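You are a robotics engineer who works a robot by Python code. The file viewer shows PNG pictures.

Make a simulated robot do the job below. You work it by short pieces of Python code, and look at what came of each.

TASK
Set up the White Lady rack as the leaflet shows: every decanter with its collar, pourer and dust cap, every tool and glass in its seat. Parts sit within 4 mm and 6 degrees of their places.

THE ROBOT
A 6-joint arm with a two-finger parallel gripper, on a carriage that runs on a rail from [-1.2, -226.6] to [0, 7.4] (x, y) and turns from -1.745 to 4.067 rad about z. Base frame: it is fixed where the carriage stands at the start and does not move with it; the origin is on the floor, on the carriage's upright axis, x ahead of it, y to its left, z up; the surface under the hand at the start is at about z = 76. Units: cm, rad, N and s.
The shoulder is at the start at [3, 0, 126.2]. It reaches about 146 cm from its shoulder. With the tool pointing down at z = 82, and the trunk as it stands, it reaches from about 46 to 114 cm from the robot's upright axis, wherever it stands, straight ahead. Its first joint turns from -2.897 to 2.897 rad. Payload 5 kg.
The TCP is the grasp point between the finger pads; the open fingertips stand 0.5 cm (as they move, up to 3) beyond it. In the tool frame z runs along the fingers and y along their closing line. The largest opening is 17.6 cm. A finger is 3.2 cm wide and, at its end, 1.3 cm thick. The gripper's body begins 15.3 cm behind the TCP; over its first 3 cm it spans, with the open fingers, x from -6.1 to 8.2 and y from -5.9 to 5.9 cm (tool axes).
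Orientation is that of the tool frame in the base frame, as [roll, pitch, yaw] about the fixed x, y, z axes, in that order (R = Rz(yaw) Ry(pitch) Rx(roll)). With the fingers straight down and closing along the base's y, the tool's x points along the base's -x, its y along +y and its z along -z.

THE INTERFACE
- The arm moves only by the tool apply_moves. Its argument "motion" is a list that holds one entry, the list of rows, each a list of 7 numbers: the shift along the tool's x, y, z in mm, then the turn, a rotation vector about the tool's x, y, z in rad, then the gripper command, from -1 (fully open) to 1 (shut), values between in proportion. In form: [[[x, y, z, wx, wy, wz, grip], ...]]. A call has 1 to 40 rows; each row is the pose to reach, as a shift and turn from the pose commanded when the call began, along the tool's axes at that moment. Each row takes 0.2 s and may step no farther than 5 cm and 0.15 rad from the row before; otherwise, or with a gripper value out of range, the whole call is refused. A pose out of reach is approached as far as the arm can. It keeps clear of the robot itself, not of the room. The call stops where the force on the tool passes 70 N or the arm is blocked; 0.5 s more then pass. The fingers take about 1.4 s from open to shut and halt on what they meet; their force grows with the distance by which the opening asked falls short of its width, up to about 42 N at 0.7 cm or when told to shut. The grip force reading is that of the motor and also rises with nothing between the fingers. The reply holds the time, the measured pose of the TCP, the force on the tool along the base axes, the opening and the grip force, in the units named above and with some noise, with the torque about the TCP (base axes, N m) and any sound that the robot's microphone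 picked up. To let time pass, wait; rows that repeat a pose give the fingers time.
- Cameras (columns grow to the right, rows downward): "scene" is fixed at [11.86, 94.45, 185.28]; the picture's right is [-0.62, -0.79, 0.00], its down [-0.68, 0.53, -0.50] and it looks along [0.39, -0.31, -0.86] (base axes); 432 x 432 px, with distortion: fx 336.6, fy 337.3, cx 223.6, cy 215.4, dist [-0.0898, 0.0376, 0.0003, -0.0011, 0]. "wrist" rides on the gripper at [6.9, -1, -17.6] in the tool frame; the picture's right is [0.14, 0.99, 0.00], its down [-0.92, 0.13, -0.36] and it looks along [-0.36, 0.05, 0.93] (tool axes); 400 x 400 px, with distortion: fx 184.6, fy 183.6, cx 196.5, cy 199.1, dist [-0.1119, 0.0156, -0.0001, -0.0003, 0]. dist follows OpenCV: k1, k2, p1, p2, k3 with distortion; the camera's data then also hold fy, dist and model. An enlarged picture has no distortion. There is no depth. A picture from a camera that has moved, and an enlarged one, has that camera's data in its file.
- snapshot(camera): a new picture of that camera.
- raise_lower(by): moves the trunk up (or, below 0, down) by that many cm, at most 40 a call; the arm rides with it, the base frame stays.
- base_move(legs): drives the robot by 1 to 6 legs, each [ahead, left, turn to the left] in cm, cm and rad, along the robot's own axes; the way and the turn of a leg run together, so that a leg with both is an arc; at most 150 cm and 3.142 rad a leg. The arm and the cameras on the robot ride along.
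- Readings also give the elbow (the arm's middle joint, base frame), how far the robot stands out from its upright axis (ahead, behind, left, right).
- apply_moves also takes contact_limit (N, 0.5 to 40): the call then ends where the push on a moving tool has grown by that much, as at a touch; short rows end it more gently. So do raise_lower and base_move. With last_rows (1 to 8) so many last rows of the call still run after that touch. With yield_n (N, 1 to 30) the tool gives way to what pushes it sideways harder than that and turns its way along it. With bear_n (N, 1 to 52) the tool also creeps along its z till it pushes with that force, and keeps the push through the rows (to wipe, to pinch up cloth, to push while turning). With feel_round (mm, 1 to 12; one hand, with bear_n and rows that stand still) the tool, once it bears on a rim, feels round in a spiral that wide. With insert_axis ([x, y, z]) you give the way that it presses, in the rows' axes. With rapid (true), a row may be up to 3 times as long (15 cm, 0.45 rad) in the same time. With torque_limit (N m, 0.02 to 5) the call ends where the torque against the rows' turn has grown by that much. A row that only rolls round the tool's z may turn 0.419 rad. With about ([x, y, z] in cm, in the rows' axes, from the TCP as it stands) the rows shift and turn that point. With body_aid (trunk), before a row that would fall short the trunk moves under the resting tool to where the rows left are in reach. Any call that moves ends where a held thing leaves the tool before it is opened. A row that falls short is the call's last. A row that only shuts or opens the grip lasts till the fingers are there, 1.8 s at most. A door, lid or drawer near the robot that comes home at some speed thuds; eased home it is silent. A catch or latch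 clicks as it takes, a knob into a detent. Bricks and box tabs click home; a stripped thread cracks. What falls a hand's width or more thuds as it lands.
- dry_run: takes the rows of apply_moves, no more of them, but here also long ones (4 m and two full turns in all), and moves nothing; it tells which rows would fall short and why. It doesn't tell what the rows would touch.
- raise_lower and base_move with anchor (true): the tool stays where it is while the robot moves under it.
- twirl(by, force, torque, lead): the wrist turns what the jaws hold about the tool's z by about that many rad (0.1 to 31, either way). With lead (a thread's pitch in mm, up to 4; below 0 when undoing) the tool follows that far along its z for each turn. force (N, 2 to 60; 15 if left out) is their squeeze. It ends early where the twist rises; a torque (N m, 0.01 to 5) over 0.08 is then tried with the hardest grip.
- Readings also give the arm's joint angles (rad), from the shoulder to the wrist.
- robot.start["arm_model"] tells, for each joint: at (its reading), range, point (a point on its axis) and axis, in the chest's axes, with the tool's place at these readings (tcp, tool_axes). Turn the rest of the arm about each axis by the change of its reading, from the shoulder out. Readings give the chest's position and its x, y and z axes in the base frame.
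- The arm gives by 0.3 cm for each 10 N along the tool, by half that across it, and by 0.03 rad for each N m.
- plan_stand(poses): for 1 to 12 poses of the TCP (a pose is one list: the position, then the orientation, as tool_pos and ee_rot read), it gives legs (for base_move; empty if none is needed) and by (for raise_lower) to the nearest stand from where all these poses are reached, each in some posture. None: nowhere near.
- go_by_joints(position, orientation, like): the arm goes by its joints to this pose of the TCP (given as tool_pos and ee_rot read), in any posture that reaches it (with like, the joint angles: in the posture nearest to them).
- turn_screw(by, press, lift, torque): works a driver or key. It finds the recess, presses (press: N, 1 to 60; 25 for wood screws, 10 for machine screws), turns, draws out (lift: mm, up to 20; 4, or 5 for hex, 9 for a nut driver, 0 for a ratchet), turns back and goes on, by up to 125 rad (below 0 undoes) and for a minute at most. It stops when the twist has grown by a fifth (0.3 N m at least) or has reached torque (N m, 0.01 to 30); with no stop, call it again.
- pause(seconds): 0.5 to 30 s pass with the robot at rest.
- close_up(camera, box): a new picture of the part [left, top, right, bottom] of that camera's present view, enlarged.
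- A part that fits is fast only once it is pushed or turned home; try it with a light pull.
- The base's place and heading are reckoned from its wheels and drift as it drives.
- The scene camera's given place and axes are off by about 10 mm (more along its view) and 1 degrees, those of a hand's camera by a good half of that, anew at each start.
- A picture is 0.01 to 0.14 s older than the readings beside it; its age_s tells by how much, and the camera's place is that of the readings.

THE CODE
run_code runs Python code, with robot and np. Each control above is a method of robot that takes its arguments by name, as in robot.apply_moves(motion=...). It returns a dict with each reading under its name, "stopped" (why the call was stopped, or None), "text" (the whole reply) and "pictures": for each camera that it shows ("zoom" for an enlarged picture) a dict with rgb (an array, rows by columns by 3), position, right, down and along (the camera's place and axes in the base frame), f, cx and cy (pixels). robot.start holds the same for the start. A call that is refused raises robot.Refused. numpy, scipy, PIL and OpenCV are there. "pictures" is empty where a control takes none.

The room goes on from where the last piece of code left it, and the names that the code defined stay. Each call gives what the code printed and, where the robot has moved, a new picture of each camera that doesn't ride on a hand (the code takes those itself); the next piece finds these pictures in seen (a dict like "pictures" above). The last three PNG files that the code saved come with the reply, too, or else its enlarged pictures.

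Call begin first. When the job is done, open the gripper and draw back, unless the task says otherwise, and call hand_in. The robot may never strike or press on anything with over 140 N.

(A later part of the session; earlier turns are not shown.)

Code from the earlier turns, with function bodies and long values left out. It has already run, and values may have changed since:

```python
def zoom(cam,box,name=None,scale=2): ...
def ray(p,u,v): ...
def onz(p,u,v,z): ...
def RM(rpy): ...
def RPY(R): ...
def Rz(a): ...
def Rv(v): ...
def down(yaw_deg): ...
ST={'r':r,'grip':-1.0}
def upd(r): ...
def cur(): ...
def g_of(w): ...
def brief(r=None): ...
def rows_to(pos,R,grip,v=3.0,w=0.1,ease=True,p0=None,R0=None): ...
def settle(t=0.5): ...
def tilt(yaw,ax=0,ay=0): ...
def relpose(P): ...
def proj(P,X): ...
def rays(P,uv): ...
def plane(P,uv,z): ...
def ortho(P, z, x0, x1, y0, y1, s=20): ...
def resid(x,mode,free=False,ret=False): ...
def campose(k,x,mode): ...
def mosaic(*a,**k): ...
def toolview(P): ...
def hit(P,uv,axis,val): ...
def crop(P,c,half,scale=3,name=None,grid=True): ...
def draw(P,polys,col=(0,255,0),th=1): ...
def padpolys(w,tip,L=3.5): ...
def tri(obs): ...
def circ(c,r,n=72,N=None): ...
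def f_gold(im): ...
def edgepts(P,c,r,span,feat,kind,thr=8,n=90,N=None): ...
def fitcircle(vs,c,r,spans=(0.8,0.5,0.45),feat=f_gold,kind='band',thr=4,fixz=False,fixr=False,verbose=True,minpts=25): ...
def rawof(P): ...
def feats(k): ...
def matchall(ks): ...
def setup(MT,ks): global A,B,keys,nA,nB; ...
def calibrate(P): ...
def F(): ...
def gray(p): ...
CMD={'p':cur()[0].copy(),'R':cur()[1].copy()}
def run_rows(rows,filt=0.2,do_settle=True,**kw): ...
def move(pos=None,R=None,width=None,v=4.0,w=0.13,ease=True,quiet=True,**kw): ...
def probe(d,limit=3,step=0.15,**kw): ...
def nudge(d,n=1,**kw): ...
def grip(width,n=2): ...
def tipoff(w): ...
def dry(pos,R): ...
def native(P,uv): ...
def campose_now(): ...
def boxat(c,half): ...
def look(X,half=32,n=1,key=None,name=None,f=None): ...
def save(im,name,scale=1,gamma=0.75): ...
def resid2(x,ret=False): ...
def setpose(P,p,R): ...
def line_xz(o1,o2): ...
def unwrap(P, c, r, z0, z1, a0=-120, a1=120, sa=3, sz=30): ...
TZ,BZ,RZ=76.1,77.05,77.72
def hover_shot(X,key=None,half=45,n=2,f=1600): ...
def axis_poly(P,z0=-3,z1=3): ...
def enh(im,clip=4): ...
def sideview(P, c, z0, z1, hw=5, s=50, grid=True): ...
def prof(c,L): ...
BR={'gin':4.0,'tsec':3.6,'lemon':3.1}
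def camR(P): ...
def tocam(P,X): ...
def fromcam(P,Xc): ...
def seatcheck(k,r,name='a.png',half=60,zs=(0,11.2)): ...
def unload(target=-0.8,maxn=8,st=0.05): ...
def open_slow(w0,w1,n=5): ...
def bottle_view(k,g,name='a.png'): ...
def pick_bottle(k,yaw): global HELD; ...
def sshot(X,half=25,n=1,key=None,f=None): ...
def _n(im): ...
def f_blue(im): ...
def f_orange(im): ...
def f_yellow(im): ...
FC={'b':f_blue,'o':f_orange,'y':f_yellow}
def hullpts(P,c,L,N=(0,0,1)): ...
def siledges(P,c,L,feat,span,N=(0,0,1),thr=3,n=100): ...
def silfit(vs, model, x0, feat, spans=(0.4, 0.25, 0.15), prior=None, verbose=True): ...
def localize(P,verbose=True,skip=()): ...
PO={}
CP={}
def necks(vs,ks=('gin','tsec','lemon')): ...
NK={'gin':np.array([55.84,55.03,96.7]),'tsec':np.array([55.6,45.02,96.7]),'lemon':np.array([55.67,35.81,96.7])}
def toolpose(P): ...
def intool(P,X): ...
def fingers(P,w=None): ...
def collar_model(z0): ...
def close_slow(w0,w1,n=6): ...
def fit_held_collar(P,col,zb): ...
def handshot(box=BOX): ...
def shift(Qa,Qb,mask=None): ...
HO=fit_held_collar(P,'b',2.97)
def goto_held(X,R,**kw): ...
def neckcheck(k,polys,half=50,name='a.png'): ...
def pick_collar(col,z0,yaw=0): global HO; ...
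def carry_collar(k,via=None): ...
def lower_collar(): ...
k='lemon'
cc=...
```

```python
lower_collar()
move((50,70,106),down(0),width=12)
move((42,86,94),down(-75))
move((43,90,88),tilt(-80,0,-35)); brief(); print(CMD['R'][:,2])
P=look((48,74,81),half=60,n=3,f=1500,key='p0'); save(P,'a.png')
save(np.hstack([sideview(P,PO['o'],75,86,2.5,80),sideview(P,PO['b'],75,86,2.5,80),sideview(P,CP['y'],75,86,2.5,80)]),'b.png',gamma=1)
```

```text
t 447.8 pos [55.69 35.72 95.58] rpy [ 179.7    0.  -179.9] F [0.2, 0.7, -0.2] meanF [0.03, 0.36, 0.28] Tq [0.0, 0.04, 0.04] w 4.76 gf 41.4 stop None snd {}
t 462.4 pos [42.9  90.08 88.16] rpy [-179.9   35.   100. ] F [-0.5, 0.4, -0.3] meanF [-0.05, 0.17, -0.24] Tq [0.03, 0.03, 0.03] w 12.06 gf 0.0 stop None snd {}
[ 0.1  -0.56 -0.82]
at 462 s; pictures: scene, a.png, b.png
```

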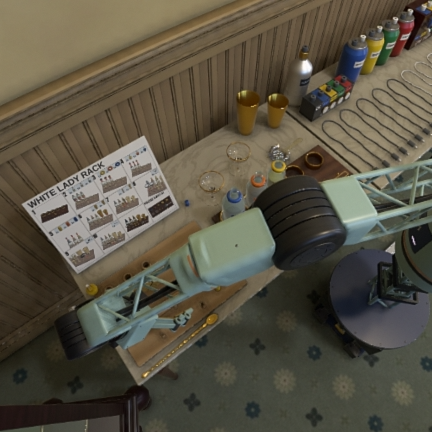

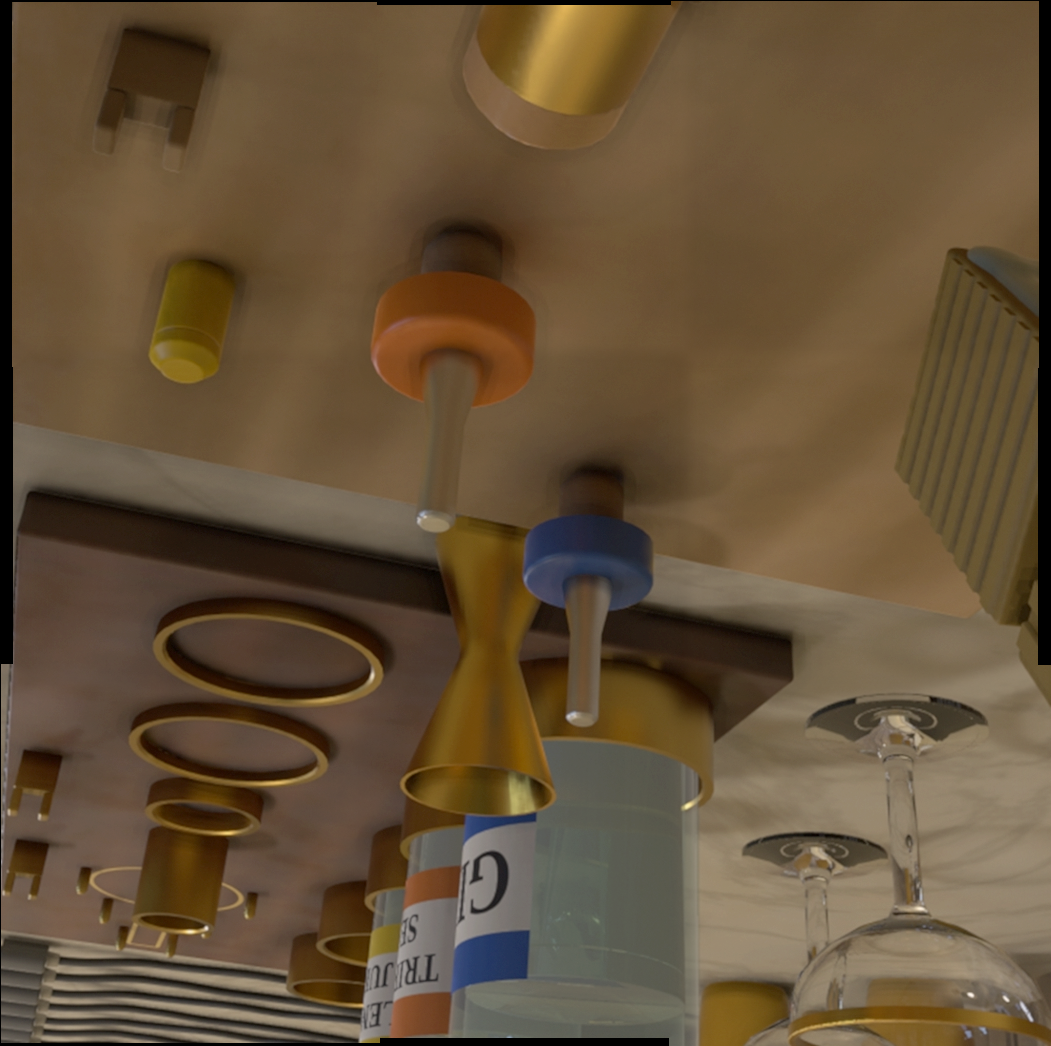

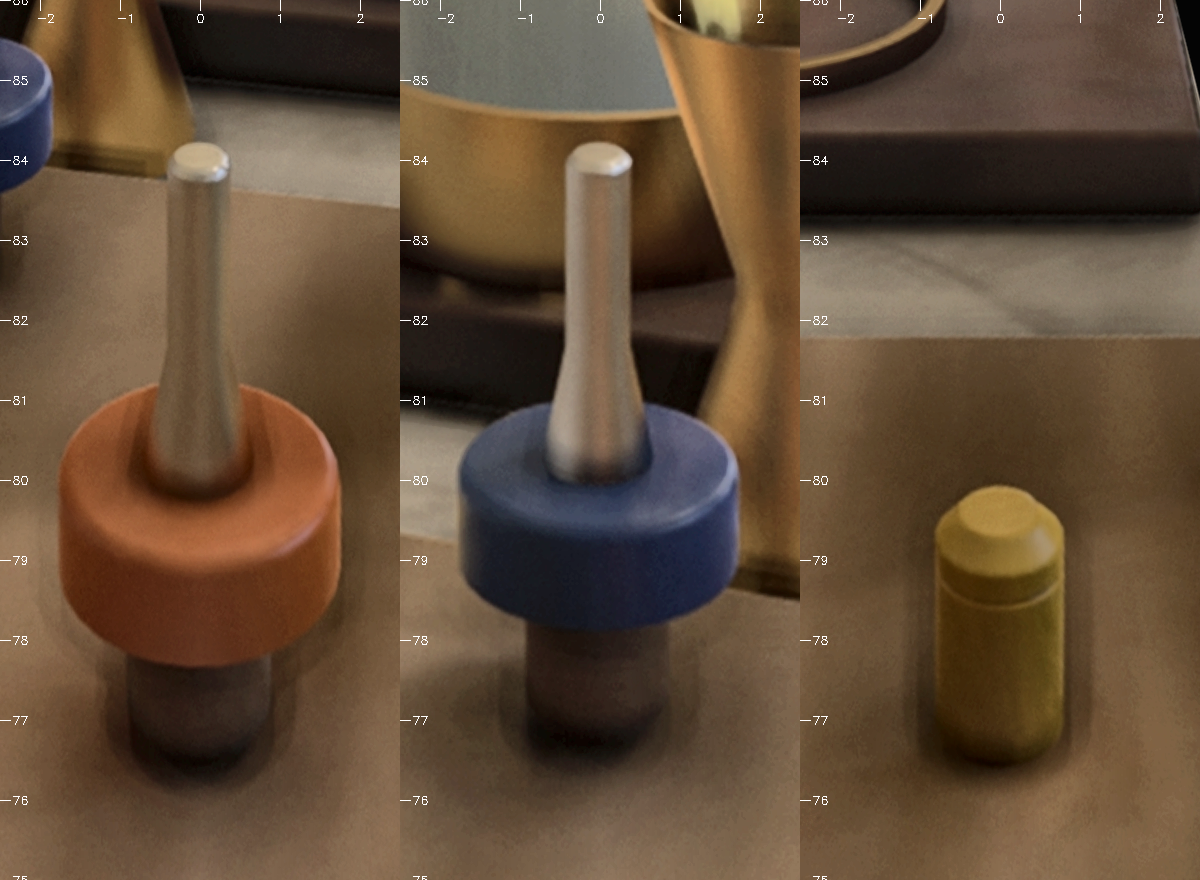

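```python
print('mud band end',tri([('d0',(862,515)),('d1',(816,326)),('d2',(620,752))]),'sock3',tri([('d1',(557,794)),('d2',(214,443))]))
PDISC=[(1.95,1.75),(3.12,1.75),(3.25,1.6)]
PPOLY=[(0,.75),(1.95,1.75),(3.12,1.75),(3.25,.65),(6.93,.3)]
def pourer_model(z0): return lambda x:((x[0],x[1],z0),[(z,r+x[2]) for z,r in PDISC],(0,0,1))
def hover_pourer(col,R,z0=BZ,hz=4.5):
    c=PO[col]
    move(np.array([c[0],c[1],z0+4.4])+[0,0,hz],R,width=5.2,v=2.5)
    P=look((c[0],c[1],z0+3.5),half=40,n=2,f=1800,key='h')
    x=silfit([P],pourer_model(z0),[c[0],c[1],0],FC[col]); 
    print('in tool',intool(P,(x[0],x[1],z0+2.6)))
    save(draw(P,[circ((x[0],x[1],z0+z),r) for z,r in PPOLY]+fingers(P)),'a.png'); brief()
    return P,x
move((45,84,96),down(-80))
move((PO['b'][0],PO['b'][1]+1,96),down(-90),width=5.2)
P,x=hover_pourer('b',down(-90),hz=7.5)
```

```text
mud band end (array([44.5 , 85.63, 79.4 ]), [0.02, 0.036, 0.018]) sock3 (array([ 59.99, 102.85,  80.06]), [0.108, 0.108])
[50.96 69.56 -0.08] res 0.042 [100]
in tool [ 0.06 -0.02  9.21]
t 469.0 pos [51.   69.58 88.86] rpy [-179.9    0.1   90.1] F [-0.1, 0.4, 0.3] meanF [-0.14, -0.04, 0.01] Tq [0.01, -0.02, -0.01] w 5.22 gf 0.1 stop None snd {}
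at 469 s; pictures: scene, a.png
```

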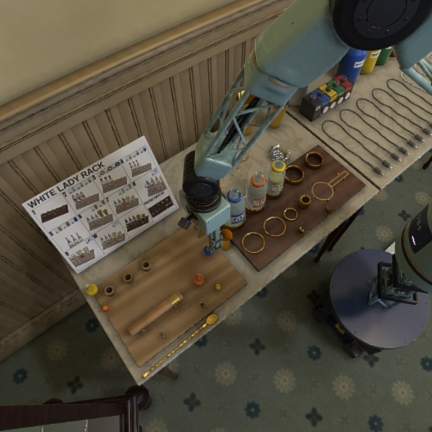

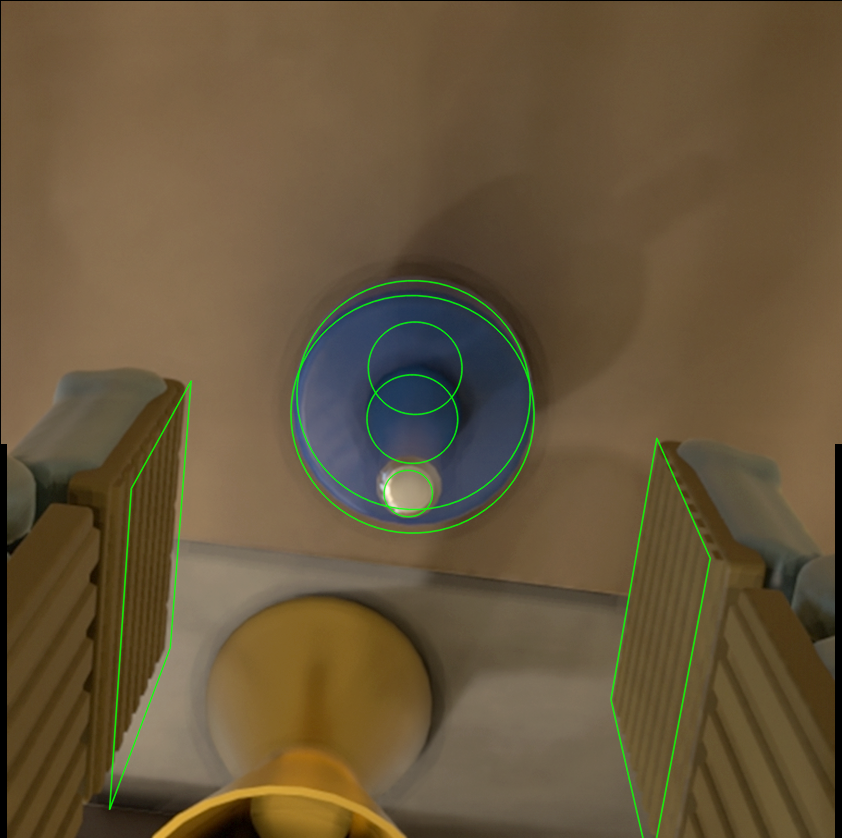

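```python
def grab_pourer(col,P,x,z0=BZ):
    global HO,HAX
    e=np.r_[x[:2],z0+4.4]-toolpose(P)[0]
    tgt=CMD['p']+e; 
    move(tgt,v=1.0,contact_limit=3); assert not ST['stop']
    P=look((x[0],x[1],z0+3.5),half=40,n=2,f=1800,key='h'); x=silfit([P],pourer_model(z0),[x[0],x[1],0],FC[col])
    it=intool(P,(x[0],x[1],z0+2.6)); print('in tool',it)
    if abs(it[1])>0.09:
        nudge(CMD['R'][:,1]*it[1])
        P=look((x[0],x[1],z0+3.5),half=40,n=2,f=1800,key='h'); x=silfit([P],pourer_model(z0),[x[0],x[1],0],FC[col]); print('in tool',intool(P,(x[0],x[1],z0+2.6)))
    HO=intool(P,(x[0],x[1],z0)); HAX=toolpose(P)[1].T@[0,0,1]
    close_slow(4.6,3.7,4); close_slow(3.35,2.4,4); brief()
    nudge((0,0,1.0),4); brief()
    return held_pourer(col)
def held_pourer(col,name='a.png'):
    global HO
    tp,tR=cur(); P=look(tp+tR@(HO+HAX*3.5),half=40,n=2,f=1800,key='h'); p,R=toolpose(P); N=R@HAX
    x=silfit([P],lambda x:(p+R@(HO+[x[0],x[1],0]),[(z,r+x[2]) for z,r in PDISC],N),[0,0,0],FC[col])
    HO=HO+[x[0],x[1],0]; print('HO',HO,HAX)
    save(draw(P,[circ(p+R@HO+N*z,r,N=N) for z,r in PPOLY]),name); return P
P=grab_pourer('b',P,x)
```

```text
[51.12 69.68 -0.02] res 0.014 [91]
in tool [0.15 0.14 1.91]
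[51.06 69.68 -0.03] res 0.01 [92]
in tool [ 0.17 -0.    1.9 ]
t 478.1 pos [51.08 69.58 81.47] rpy [-179.9    0.1   90.1] F [-0.1, 0.5, 0.2] meanF [0.1, -0.19, 0.13] Tq [0.0, 0.02, 0.0] w 3.48 gf 39.0 stop None snd {}
t 479.7 pos [51.11 69.62 82.45] rpy [-179.9    0.1   90.1] F [-0.4, -0.3, 0.4] meanF [0.53, 0.13, 0.12] Tq [-0.01, 0.01, -0.02] w 3.48 gf 38.9 stop None snd {}
[ 0.   -0.02 -0.04] res 0.016 [82]
HO [ 0.18 -0.02  4.5 ] [-0. -0. -1.]
at 480 s; pictures: scene, a.png
```

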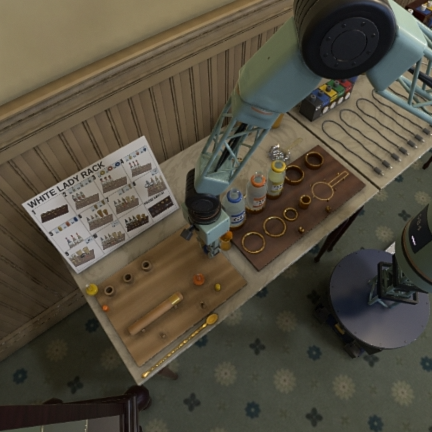

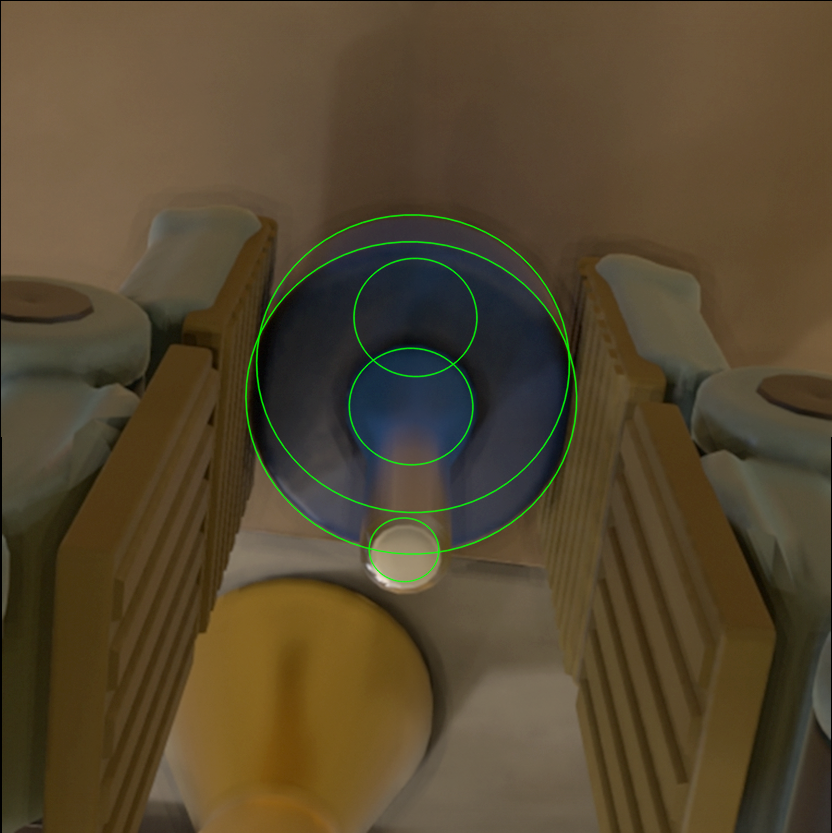

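```python
def upright_R(yaw):
    # tool orientation with given yaw that makes the held axis vertical
    R=down(yaw); a=R@HAX; ax=np.cross(a,[0,0,1.]); 
    return Rv(ax/max(np.linalg.norm(ax),1e-9)*np.arctan2(np.linalg.norm(ax),a[2]))@R
def pourcheck(k,col):
    P=look(NK[k]+[0,0,1],half=50,n=2,f=1500,key='h')
    Pl=look((46,46,79),half=75,n=2,f=900); localize(Pl)
    setpose(P,Pl['position'],camR(Pl)); p,R=toolpose(P); h=p+R@HO; N=R@HAX
    x=silfit([P],lambda x:((x[0],x[1],92.68),[(0.1,x[2]),(0.95,x[2])],(0,0,1)),[*NK[k][:2],2.4],FC[col],verbose=False)
    print('held',h,'axis',N,'corr',NK[k][:2]-h[:2])
    Q=dict(P); Q['rgb']=enh(P['rgb'],3); Q=draw(Q,[circ(h+N*z,r,N=N) for z,r in PPOLY])
    Q=draw(Q,[circ(NK[k]-[0,0,.2],1.4),circ(NK[k]-[0,0,7.7],BR[k])],(255,0,0)); save(Q,'a.png',gamma=1)
    S=sshot(NK[k]+[0,0,1],12,key='hs'); 
    save(np.hstack([sideview(S,NK[k],93,104,3,70),sideview(draw(S,[circ(h+N*z,r,N=N) for z,r in PPOLY[1:]]+[circ(NK[k],.93)]),NK[k],93,104,3,70)]),'b.png',gamma=1)
    return P,NK[k][:2]-h[:2]
HO[0]=0.14
move(CMD['p']*[1,1,0]+[0,0,106],v=1.8)
k='gin'; R=upright_R(0)
goto_held(NK[k]+[0,0,4.5],R,v=2,w=0.1); goto_held(NK[k]+[0,0,0.5],R,v=0.8,contact_limit=3); brief()
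P,cc=pourcheck(k,'b')
```

```text
t 492.7 pos [ 55.95  54.98 101.71] rpy [ 180.     0.2 -179.8] F [-0.1, -0.2, 0.4] meanF [0.1, 0.37, -0.38] Tq [-0.01, 0.01, 0.01] w 3.48 gf 39.0 stop None snd {}
localize [ 0.02 -0.03 -0.05] [-0.76  0.08 -1.62] {'gin': 35, 'tsec': 53, 'lemon': 25, 'cp1': 90, 'cp2': 90, 'jig': 90, 'mud': 58}
held [55.86 54.95 97.2 ] axis [-0. -0.  1.] corr [-0.02  0.08]
at 493 s; pictures: scene, a.png, b.png
```

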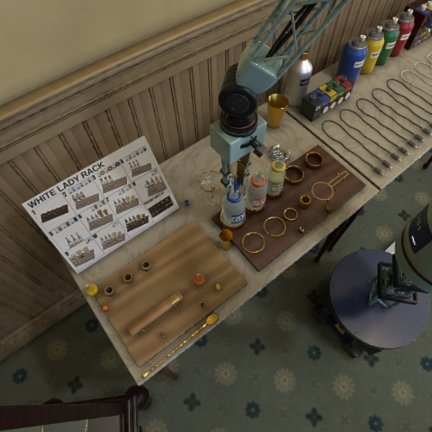

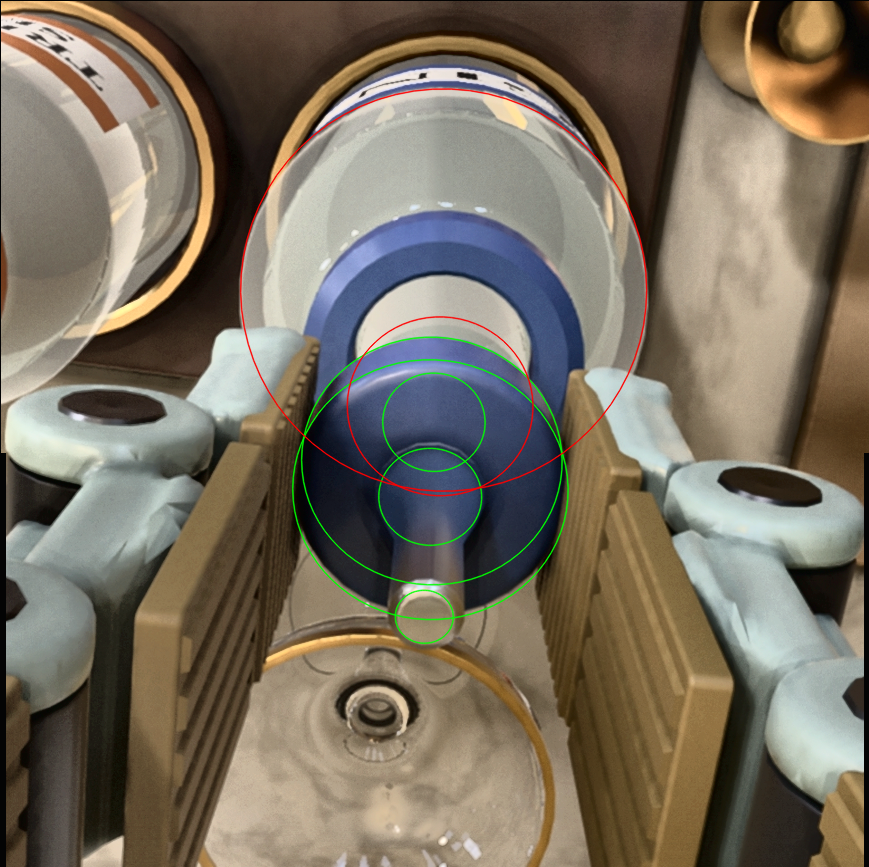

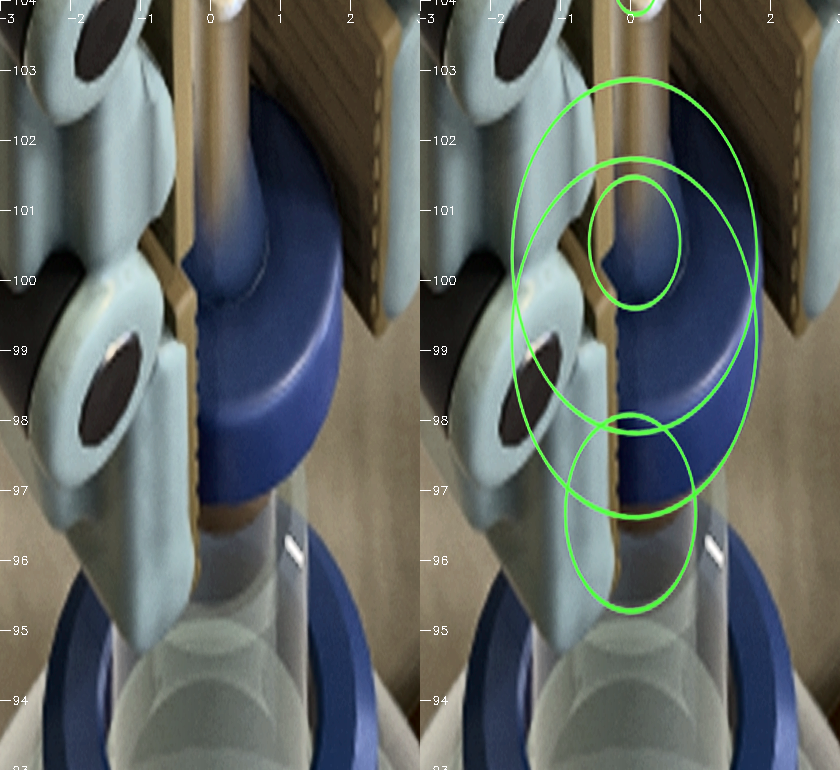

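```python
nudge((0.03,0.1,0))
r=probe((0,0,-2.9),2.5,0.1); print(r['stopped']); brief()
P,cc=pourcheck(k,'b')
```

```text
SOUND ['heard: snap']
stopped in row 28: the force on the tool changed by as much as was asked; the commanded pose now lies on the row's line, as far along as the tool got
t 500.3 pos [55.87 55.03 99.11] rpy [ 180.     0.2 -179.8] F [-0.1, 0.1, 0.2] meanF [0.36, -0.11, -0.35] Tq [-0.01, 0.04, -0.01] w 3.48 gf 39.2 stop None snd {}
localize [ 0.06  0.02 -0.01] [-0.07 -0.94 -1.43] {'gin': 34, 'tsec': 50, 'lemon': 23, 'cp1': 90, 'cp2': 90, 'jig': 90, 'mud': 37}
held [55.91 55.04 94.67] axis [-0.01 -0.    1.  ] corr [-0.07 -0.01]
at 500 s; pictures: scene, a.png, b.png
```

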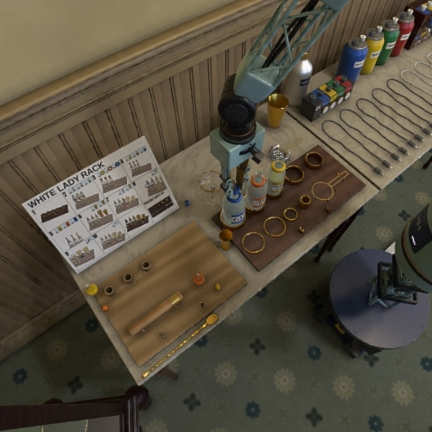

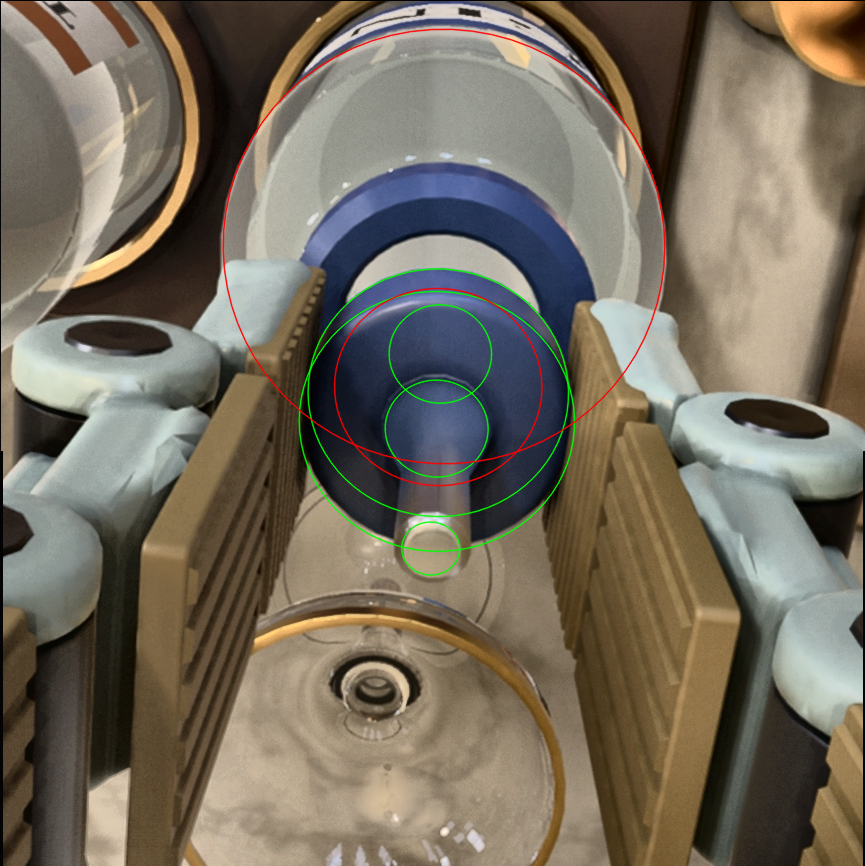

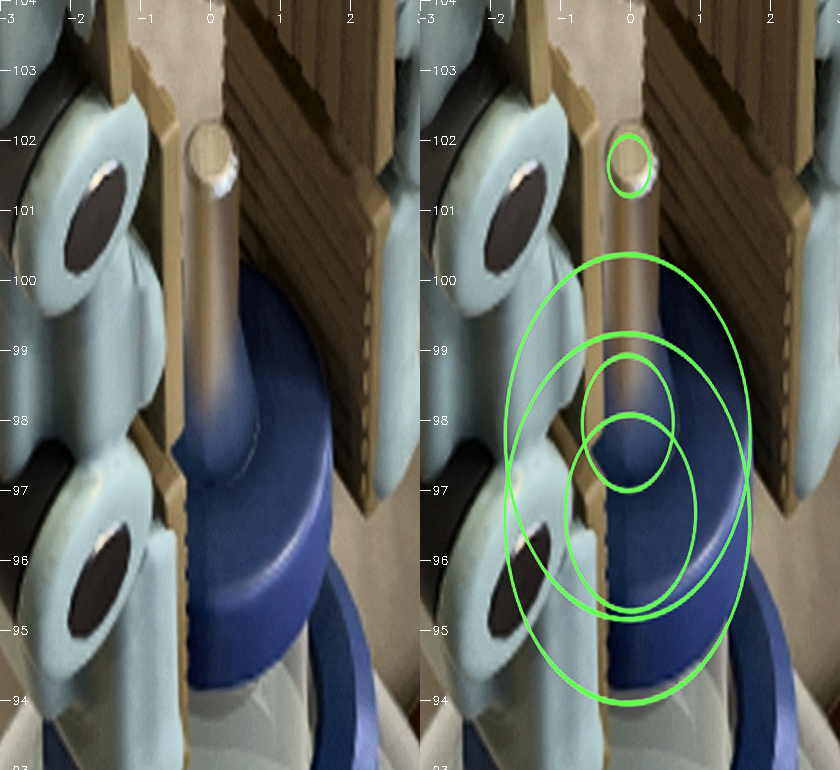

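```python
def press(N=6,maxn=10,st=0.05):
    for i in range(maxn):
        if F()[2]>N: break
        nudge((0,0,-st))
    print('pressed',F(),cur()[0],i); return i
def pulltest(N=2.0,maxn=14,st=0.05):
    L=[]
    for i in range(maxn):
        nudge((0,0,st)); L.append(round(F()[2],1))
        if F()[2]<-N: break
    print('pull',L,cur()[0]); return F()[2]<-N
press(6)
fast=pulltest(); print(fast)
for i in range(6):
    if F()[2]>-0.3: break
    nudge((0,0,-0.05))
brief()
```

```text
pressed [-0.57 -0.64  8.24] [55.88 55.03 99.11] 5
pull [np.float64(4.8), np.float64(5.4), np.float64(5.4), np.float64(2.8), np.float64(2.8), np.float64(0.2), np.float64(-0.7), np.float64(-3.0)] [56.01 55.18 99.27]
True
t 512.9 pos [56.05 55.15 99.26] rpy [ 179.9    0.4 -179.9] F [0.6, 0.0, -0.4] meanF [0.83, -0.6, -0.15] Tq [-0.01, 0.0, 0.02] w 3.48 gf 38.7 stop None snd {}
at 513 s; pictures: scene
```

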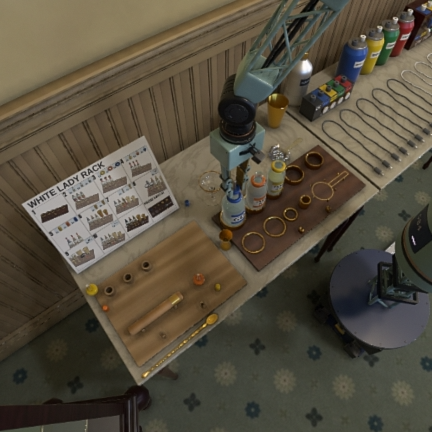

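```python
open_slow(3.3,5.2); move(CMD['p']*[1,1,0]+[0,0,108],v=2)
move((PO['o'][0],PO['o'][1],106),down(0))
P,x=hover_pourer('o',down(0),hz=7.5)
assert np.linalg.norm(x[:2]-PO['o'][:2])<0.3
P=grab_pourer('o',P,x)
```

```text
[44.97 78.26 -0.01] res 0.008 [97]
in tool [0.18 0.14 9.35]
t 523.6 pos [45.14 78.12 88.93] rpy [ 179.9    0.1 -179.9] F [0.4, -0.2, 0.0] meanF [0.14, -0.31, 0.34] Tq [-0.02, 0.06, 0.02] w 5.21 gf 0.0 stop None snd {}
[44.88 78.3  -0.03] res 0.007 [91]
in tool [-0.17 -0.1   1.84]
[44.89 78.3  -0.03] res 0.007 [88]
in tool [-0.09 -0.03  1.72]
t 532.5 pos [44.82 78.33 81.31] rpy [ 179.9    0.1 -179.9] F [0.1, 0.7, 0.1] meanF [0.11, 0.37, 0.13] Tq [0.01, -0.01, 0.0] w 3.47 gf 38.1 stop None snd {}
t 534.1 pos [44.82 78.22 82.43] rpy [ 179.9    0.1 -179.9] F [0.5, -0.4, -0.6] meanF [-0.08, -0.18, 0.29] Tq [0.02, -0.01, 0.0] w 3.47 gf 37.5 stop None snd {}
[-0.01  0.   -0.03] res 0.007 [85]
HO [-0.1  -0.03  4.32] [-0.  0. -1.]
at 534 s; pictures: scene, a.png
```

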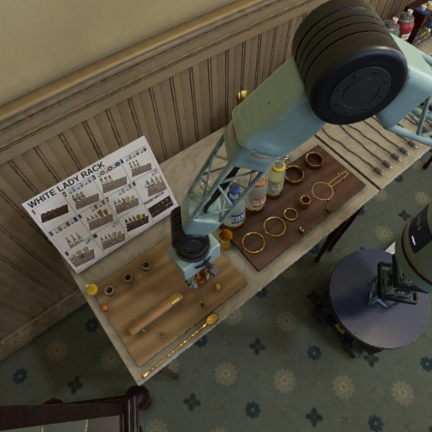

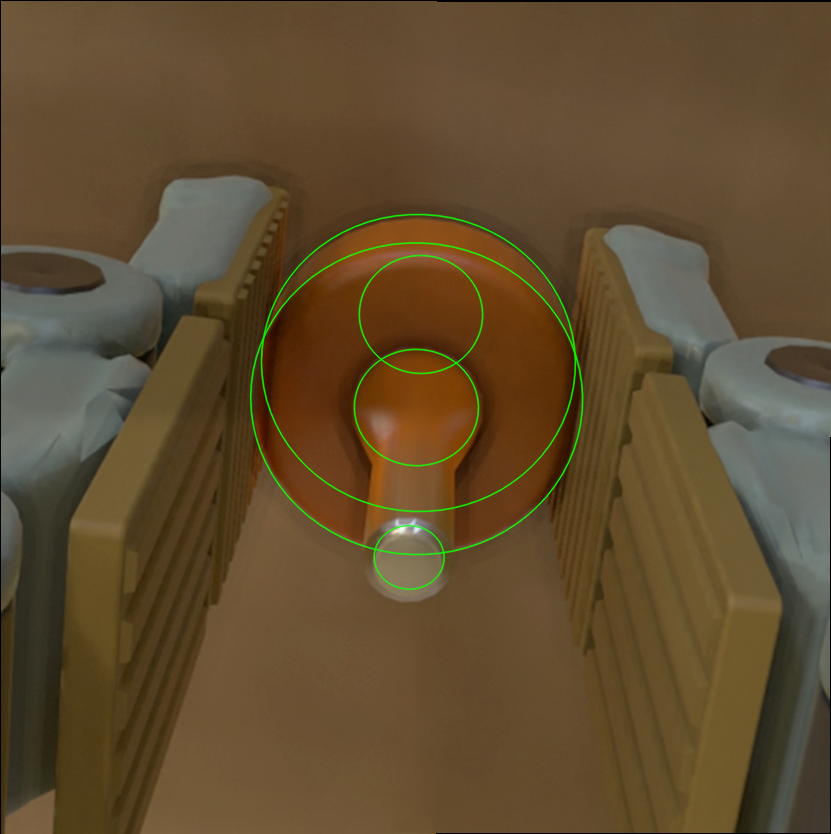

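```python
HO[0]-=0.02
move(CMD['p']*[1,1,0]+[0,0,109],v=1.8)
k='tsec'; R=upright_R(0)
goto_held(NK[k]+[0,0,8],R,v=2,w=0.1); goto_held(NK[k]+[0,0,0.5],R,v=1.0,contact_limit=3); brief()
P,cc=pourcheck(k,'o')
if np.linalg.norm(cc)>0.07:
    nudge((*cc,0)); P,cc=pourcheck(k,'o')
```

```text
t 549.9 pos [ 55.36  44.99 101.48] rpy [-180.     0.2 -179.9] F [-0.9, -0.3, 0.0] meanF [-0.01, 0.07, -0.17] Tq [0.01, 0.01, 0.02] w 3.47 gf 38.1 stop None snd {}
localize [-0.   -0.04  0.06] [ 0.59  0.53 -0.71] {'gin': 45, 'tsec': 45, 'lemon': 49, 'cp1': 85, 'cp2': 90, 'jig': 90, 'mud': 53}
held [55.52 44.98 97.26] axis [-0.01 -0.    1.  ] corr [0.08 0.04]
localize [-0.01 -0.06  0.01] [ 0.56 -0.47 -2.06] {'gin': 44, 'tsec': 40, 'lemon': 50, 'cp1': 85, 'cp2': 90, 'jig': 90, 'mud': 53}
held [55.61 45.05 97.24] axis [-0.01 -0.    1.  ] corr [-0.01 -0.03]
at 551 s; pictures: scene, a.png, b.png
```

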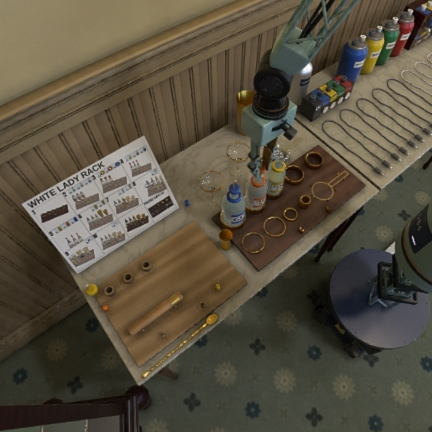

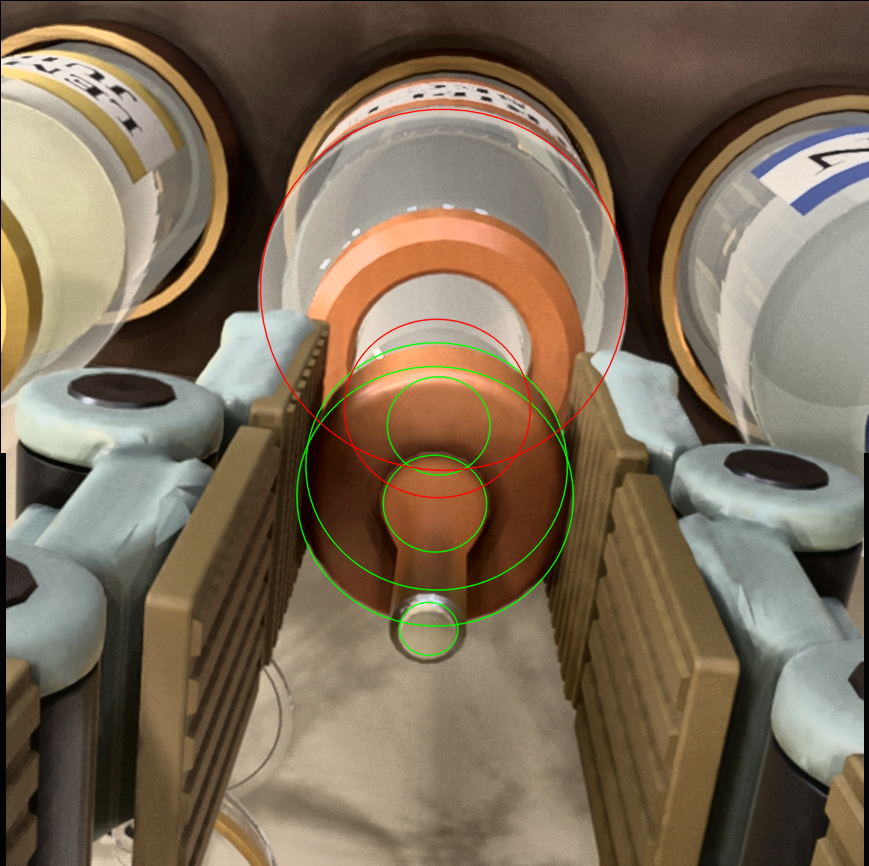

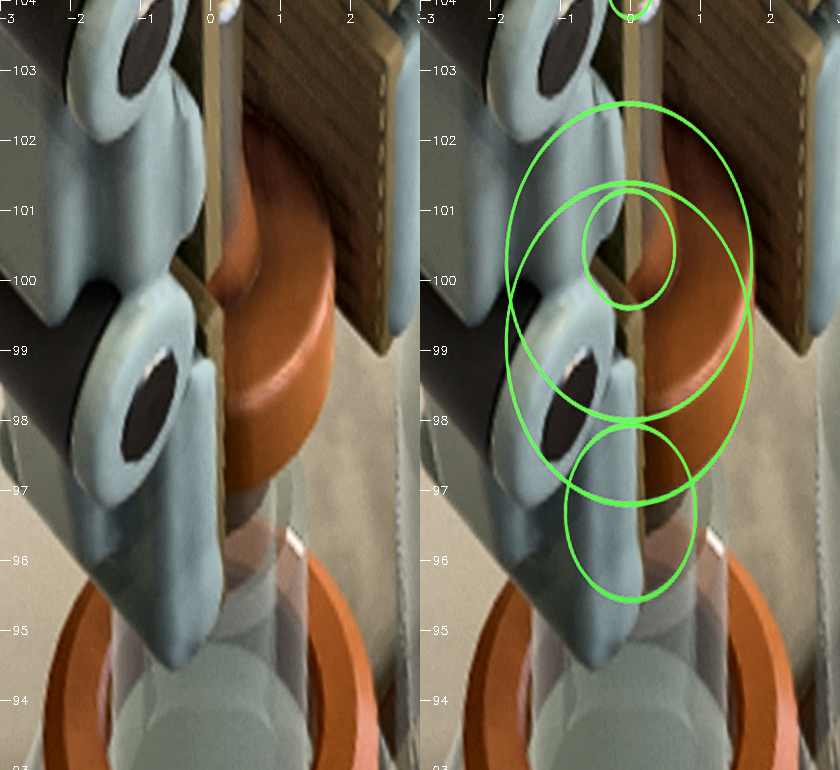

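```python
def insert_pourer():
    r=probe((0,0,-2.9),2.5,0.1); brief()
    zb=(cur()[0]+cur()[1]@HO)[2]; print('stem bottom',zb)
    assert ST['stop'] and zb<94.95
    press(5); fast=pulltest(1.5); print('fast',fast); assert fast
    for i in range(6):
        if F()[2]>-0.3: break
        nudge((0,0,-0.05))
    open_slow(3.3,5.2); move(CMD['p']*[1,1,0]+[0,0,109],v=2)
insert_pourer()
RY=tilt(58,0,-14); print(RY[:,2])
c=PO['y']
move((50,80,106),down(58)); move((56,95,96),RY); brief()
print(dry((c[0],c[1],89),RY)); print(dry((c[0],c[1],81.4),RY))
```

```text
SOUND ['heard: snap']
t 557.4 pos [55.52 45.01 98.96] rpy [-179.9    0.2 -179.9] F [1.0, -0.2, 0.1] meanF [0.63, 0.61, 0.61] Tq [-0.07, 0.02, 0.04] w 3.47 gf 37.9 stop None snd {}
stem bottom 94.64405423479201
pressed [-0.49 -0.03  6.33] [55.54 45.02 98.95] 2
pull [np.float64(3.2), np.float64(3.0), np.float64(0.8), np.float64(-1.8)] [55.53 45.02 98.96]
fast True
[ 0.13  0.21 -0.97]
t 575.7 pos [56.02 95.13 96.04] rpy [-179.8   14.3 -122.1] F [0.1, 0.4, -0.2] meanF [-0.19, 0.1, -0.02] Tq [-0.01, -0.02, 0.03] w 5.15 gf 0.0 stop None snd {}
every row is in reach
every row is in reach
at 576 s; pictures: scene
```

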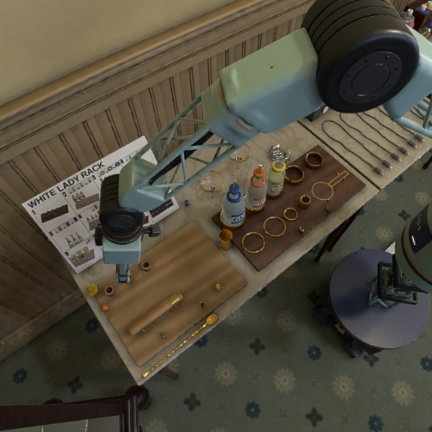

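```python
def hover_pourer(col,R,z0=BZ,hz=4.5):
    c=PO[col]
    move(np.array([c[0],c[1],z0+2.6])-1.8*R[:,2]+[0,0,hz],R,width=5.2,v=2.0)
    P=look((c[0],c[1],z0+3.5),half=40,n=2,f=1800,key='h')
    x=silfit([P],pourer_model(z0),[c[0],c[1],0],FC[col]); 
    print('in tool',intool(P,(x[0],x[1],z0+2.6)))
    save(draw(P,[circ((x[0],x[1],z0+z),r) for z,r in PPOLY]+fingers(P)),'a.png'); brief()
    return P,x
def grab_pourer(col,P,x,z0=BZ):
    global HO,HAX
    e=np.r_[x[:2],z0+2.6]-1.8*CMD['R'][:,2]-toolpose(P)[0]
    move(CMD['p']+e,v=1.0,contact_limit=3); assert not ST['stop']
    for i in range(3):
        P=look((x[0],x[1],z0+3.5),half=40,n=2,f=1800,key='h'); x=silfit([P],pourer_model(z0),[x[0],x[1],0],FC[col])
        it=intool(P,(x[0],x[1],z0+2.6)); print('in tool',it)
        if abs(it[1]+0.02)<0.07 or i==2: break
        nudge(CMD['R'][:,1]*(it[1]+0.02))
    HO=intool(P,(x[0],x[1],z0)); HAX=toolpose(P)[1].T@[0,0,1]
    close_slow(4.6,3.7,4); close_slow(3.35,2.4,4); brief()
    nudge((0,0,1.0),4); brief()
    return held_pourer(col)
P,x=hover_pourer('y',RY,hz=7.5)
```

```text
[ 63.55 107.45  -0.03] res 0.008 [95]
in tool [1.81 0.14 9.15]
t 579.1 pos [ 63.46 106.9   88.88] rpy [-179.8   14.2 -122.2] F [0.3, -0.6, -0.8] meanF [0.17, -0.51, -0.09] Tq [0.03, 0.01, 0.03] w 5.15 gf 0.1 stop None snd {}
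at 579 s; pictures: scene, a.png
```

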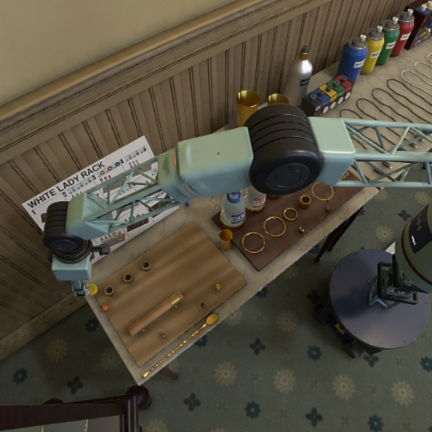

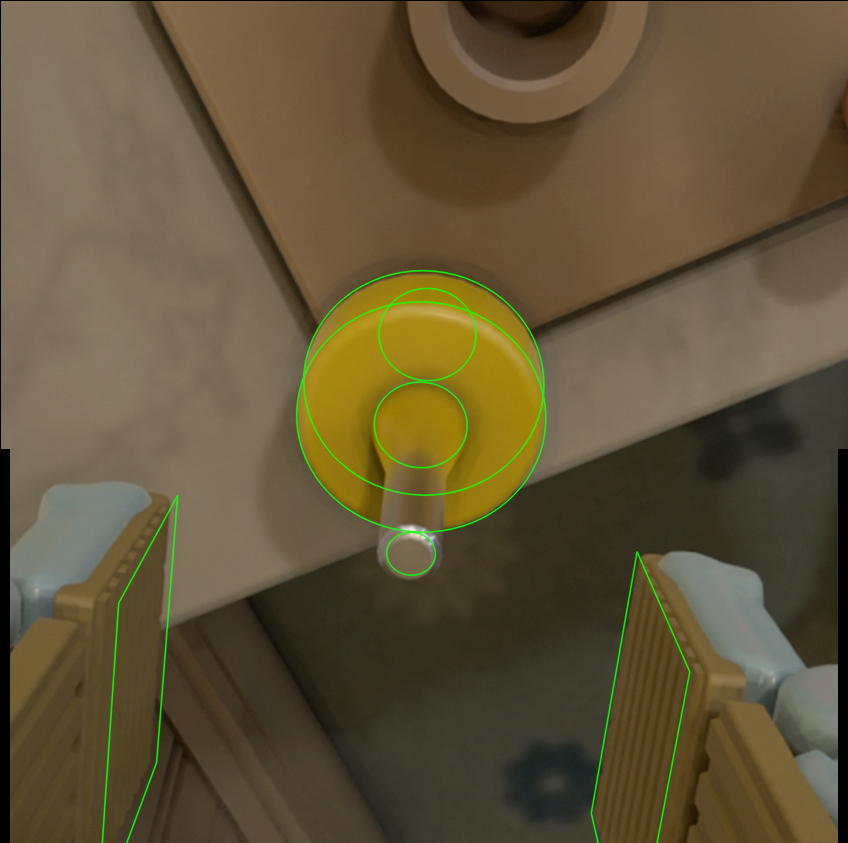

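```python
P=grab_pourer('y',P,x)
```

```text
[ 63.63 107.48  -0.03] res 0.006 [91]
in tool [-0.01 -0.01  1.8 ]
t 587.2 pos [ 63.46 107.13  81.37] rpy [-179.8   14.2 -122.2] F [-0.3, -0.3, 0.0] meanF [0.02, 0.27, 0.08] Tq [-0.04, 0.01, 0.0] w 3.47 gf 37.5 stop None snd {}
t 588.9 pos [ 63.29 106.97  82.36] rpy [-179.8   14.2 -122.2] F [-0.1, 0.3, 0.1] meanF [0.03, 0.19, -0.17] Tq [-0.02, -0.03, -0.02] w 3.47 gf 37.7 stop None snd {}
[-0.01 -0.01 -0.03] res 0.007 [80]
HO [ 0.62 -0.01  4.32] [-0.25 -0.   -0.97]
at 589 s; pictures: scene, a.png
```

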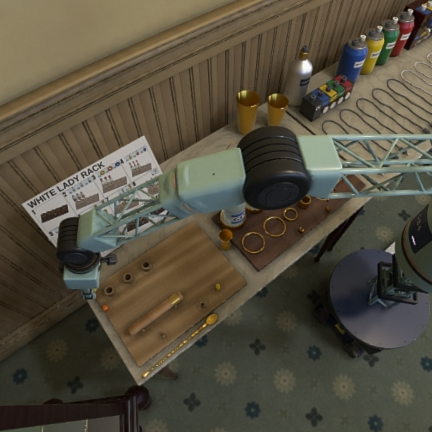

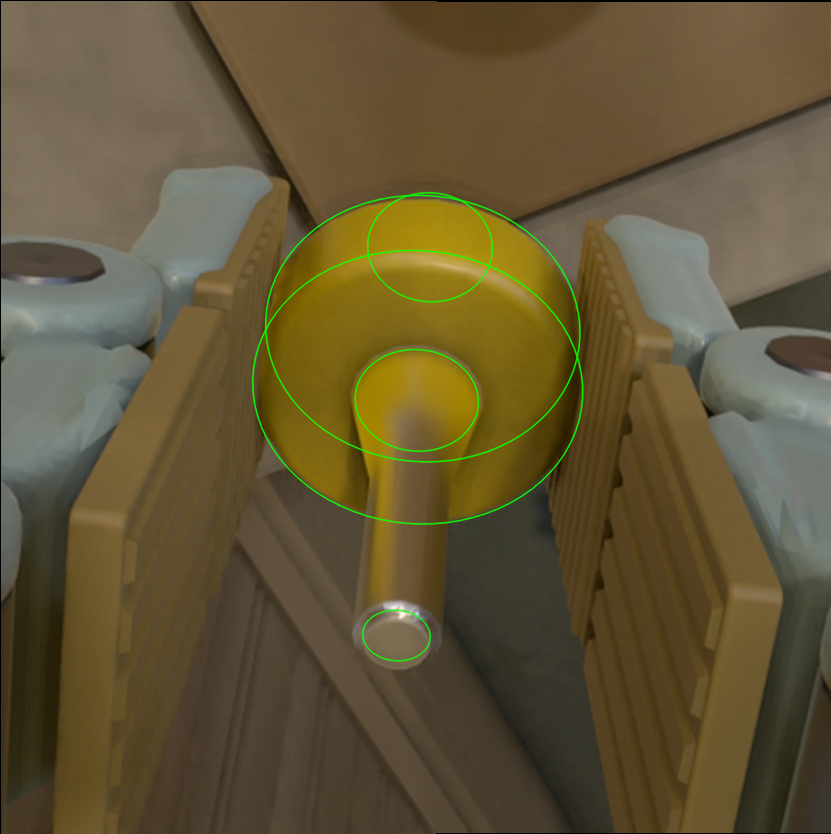

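```python
HO[0]-=0.02
move(CMD['p']+[0,0,6],v=1.5); move((52,88,100),v=2); R=upright_R(0)
move((46,62,109),upright_R(20),v=2.2,w=0.1)
k='lemon'
goto_held(NK[k]+[0,0,8],R,v=2,w=0.1); goto_held(NK[k]+[0,0,0.5],R,v=1.0,contact_limit=3); brief()
P,cc=pourcheck(k,'y')
if np.linalg.norm(cc)>0.07:
    nudge((*cc,0)); P,cc=pourcheck(k,'y')
```

```text
t 609.9 pos [ 55.37  35.89 101.46] rpy [-179.9   14.2 -179.8] F [-0.5, -0.3, -0.3] meanF [0.03, 0.19, -0.07] Tq [-0.03, 0.0, 0.05] w 3.47 gf 38.2 stop None snd {}
localize [-0.05  0.01  0.08] [-0.72  0.72 -0.53] {'gin': 23, 'tsec': 46, 'lemon': 39, 'cp1': 77, 'cp2': 86, 'jig': 87, 'mud': 40}
held [55.74 35.83 97.25] axis [-0.  0.  1.] corr [-0.07 -0.02]
localize [-0.04 -0.    0.08] [-0.65  0.48 -0.33] {'gin': 19, 'tsec': 46, 'lemon': 40, 'cp1': 77, 'cp2': 86, 'jig': 87, 'mud': 40}
held [55.75 35.84 97.26] axis [-0.  0.  1.] corr [-0.08 -0.03]
at 611 s; pictures: scene, a.png, b.png
```

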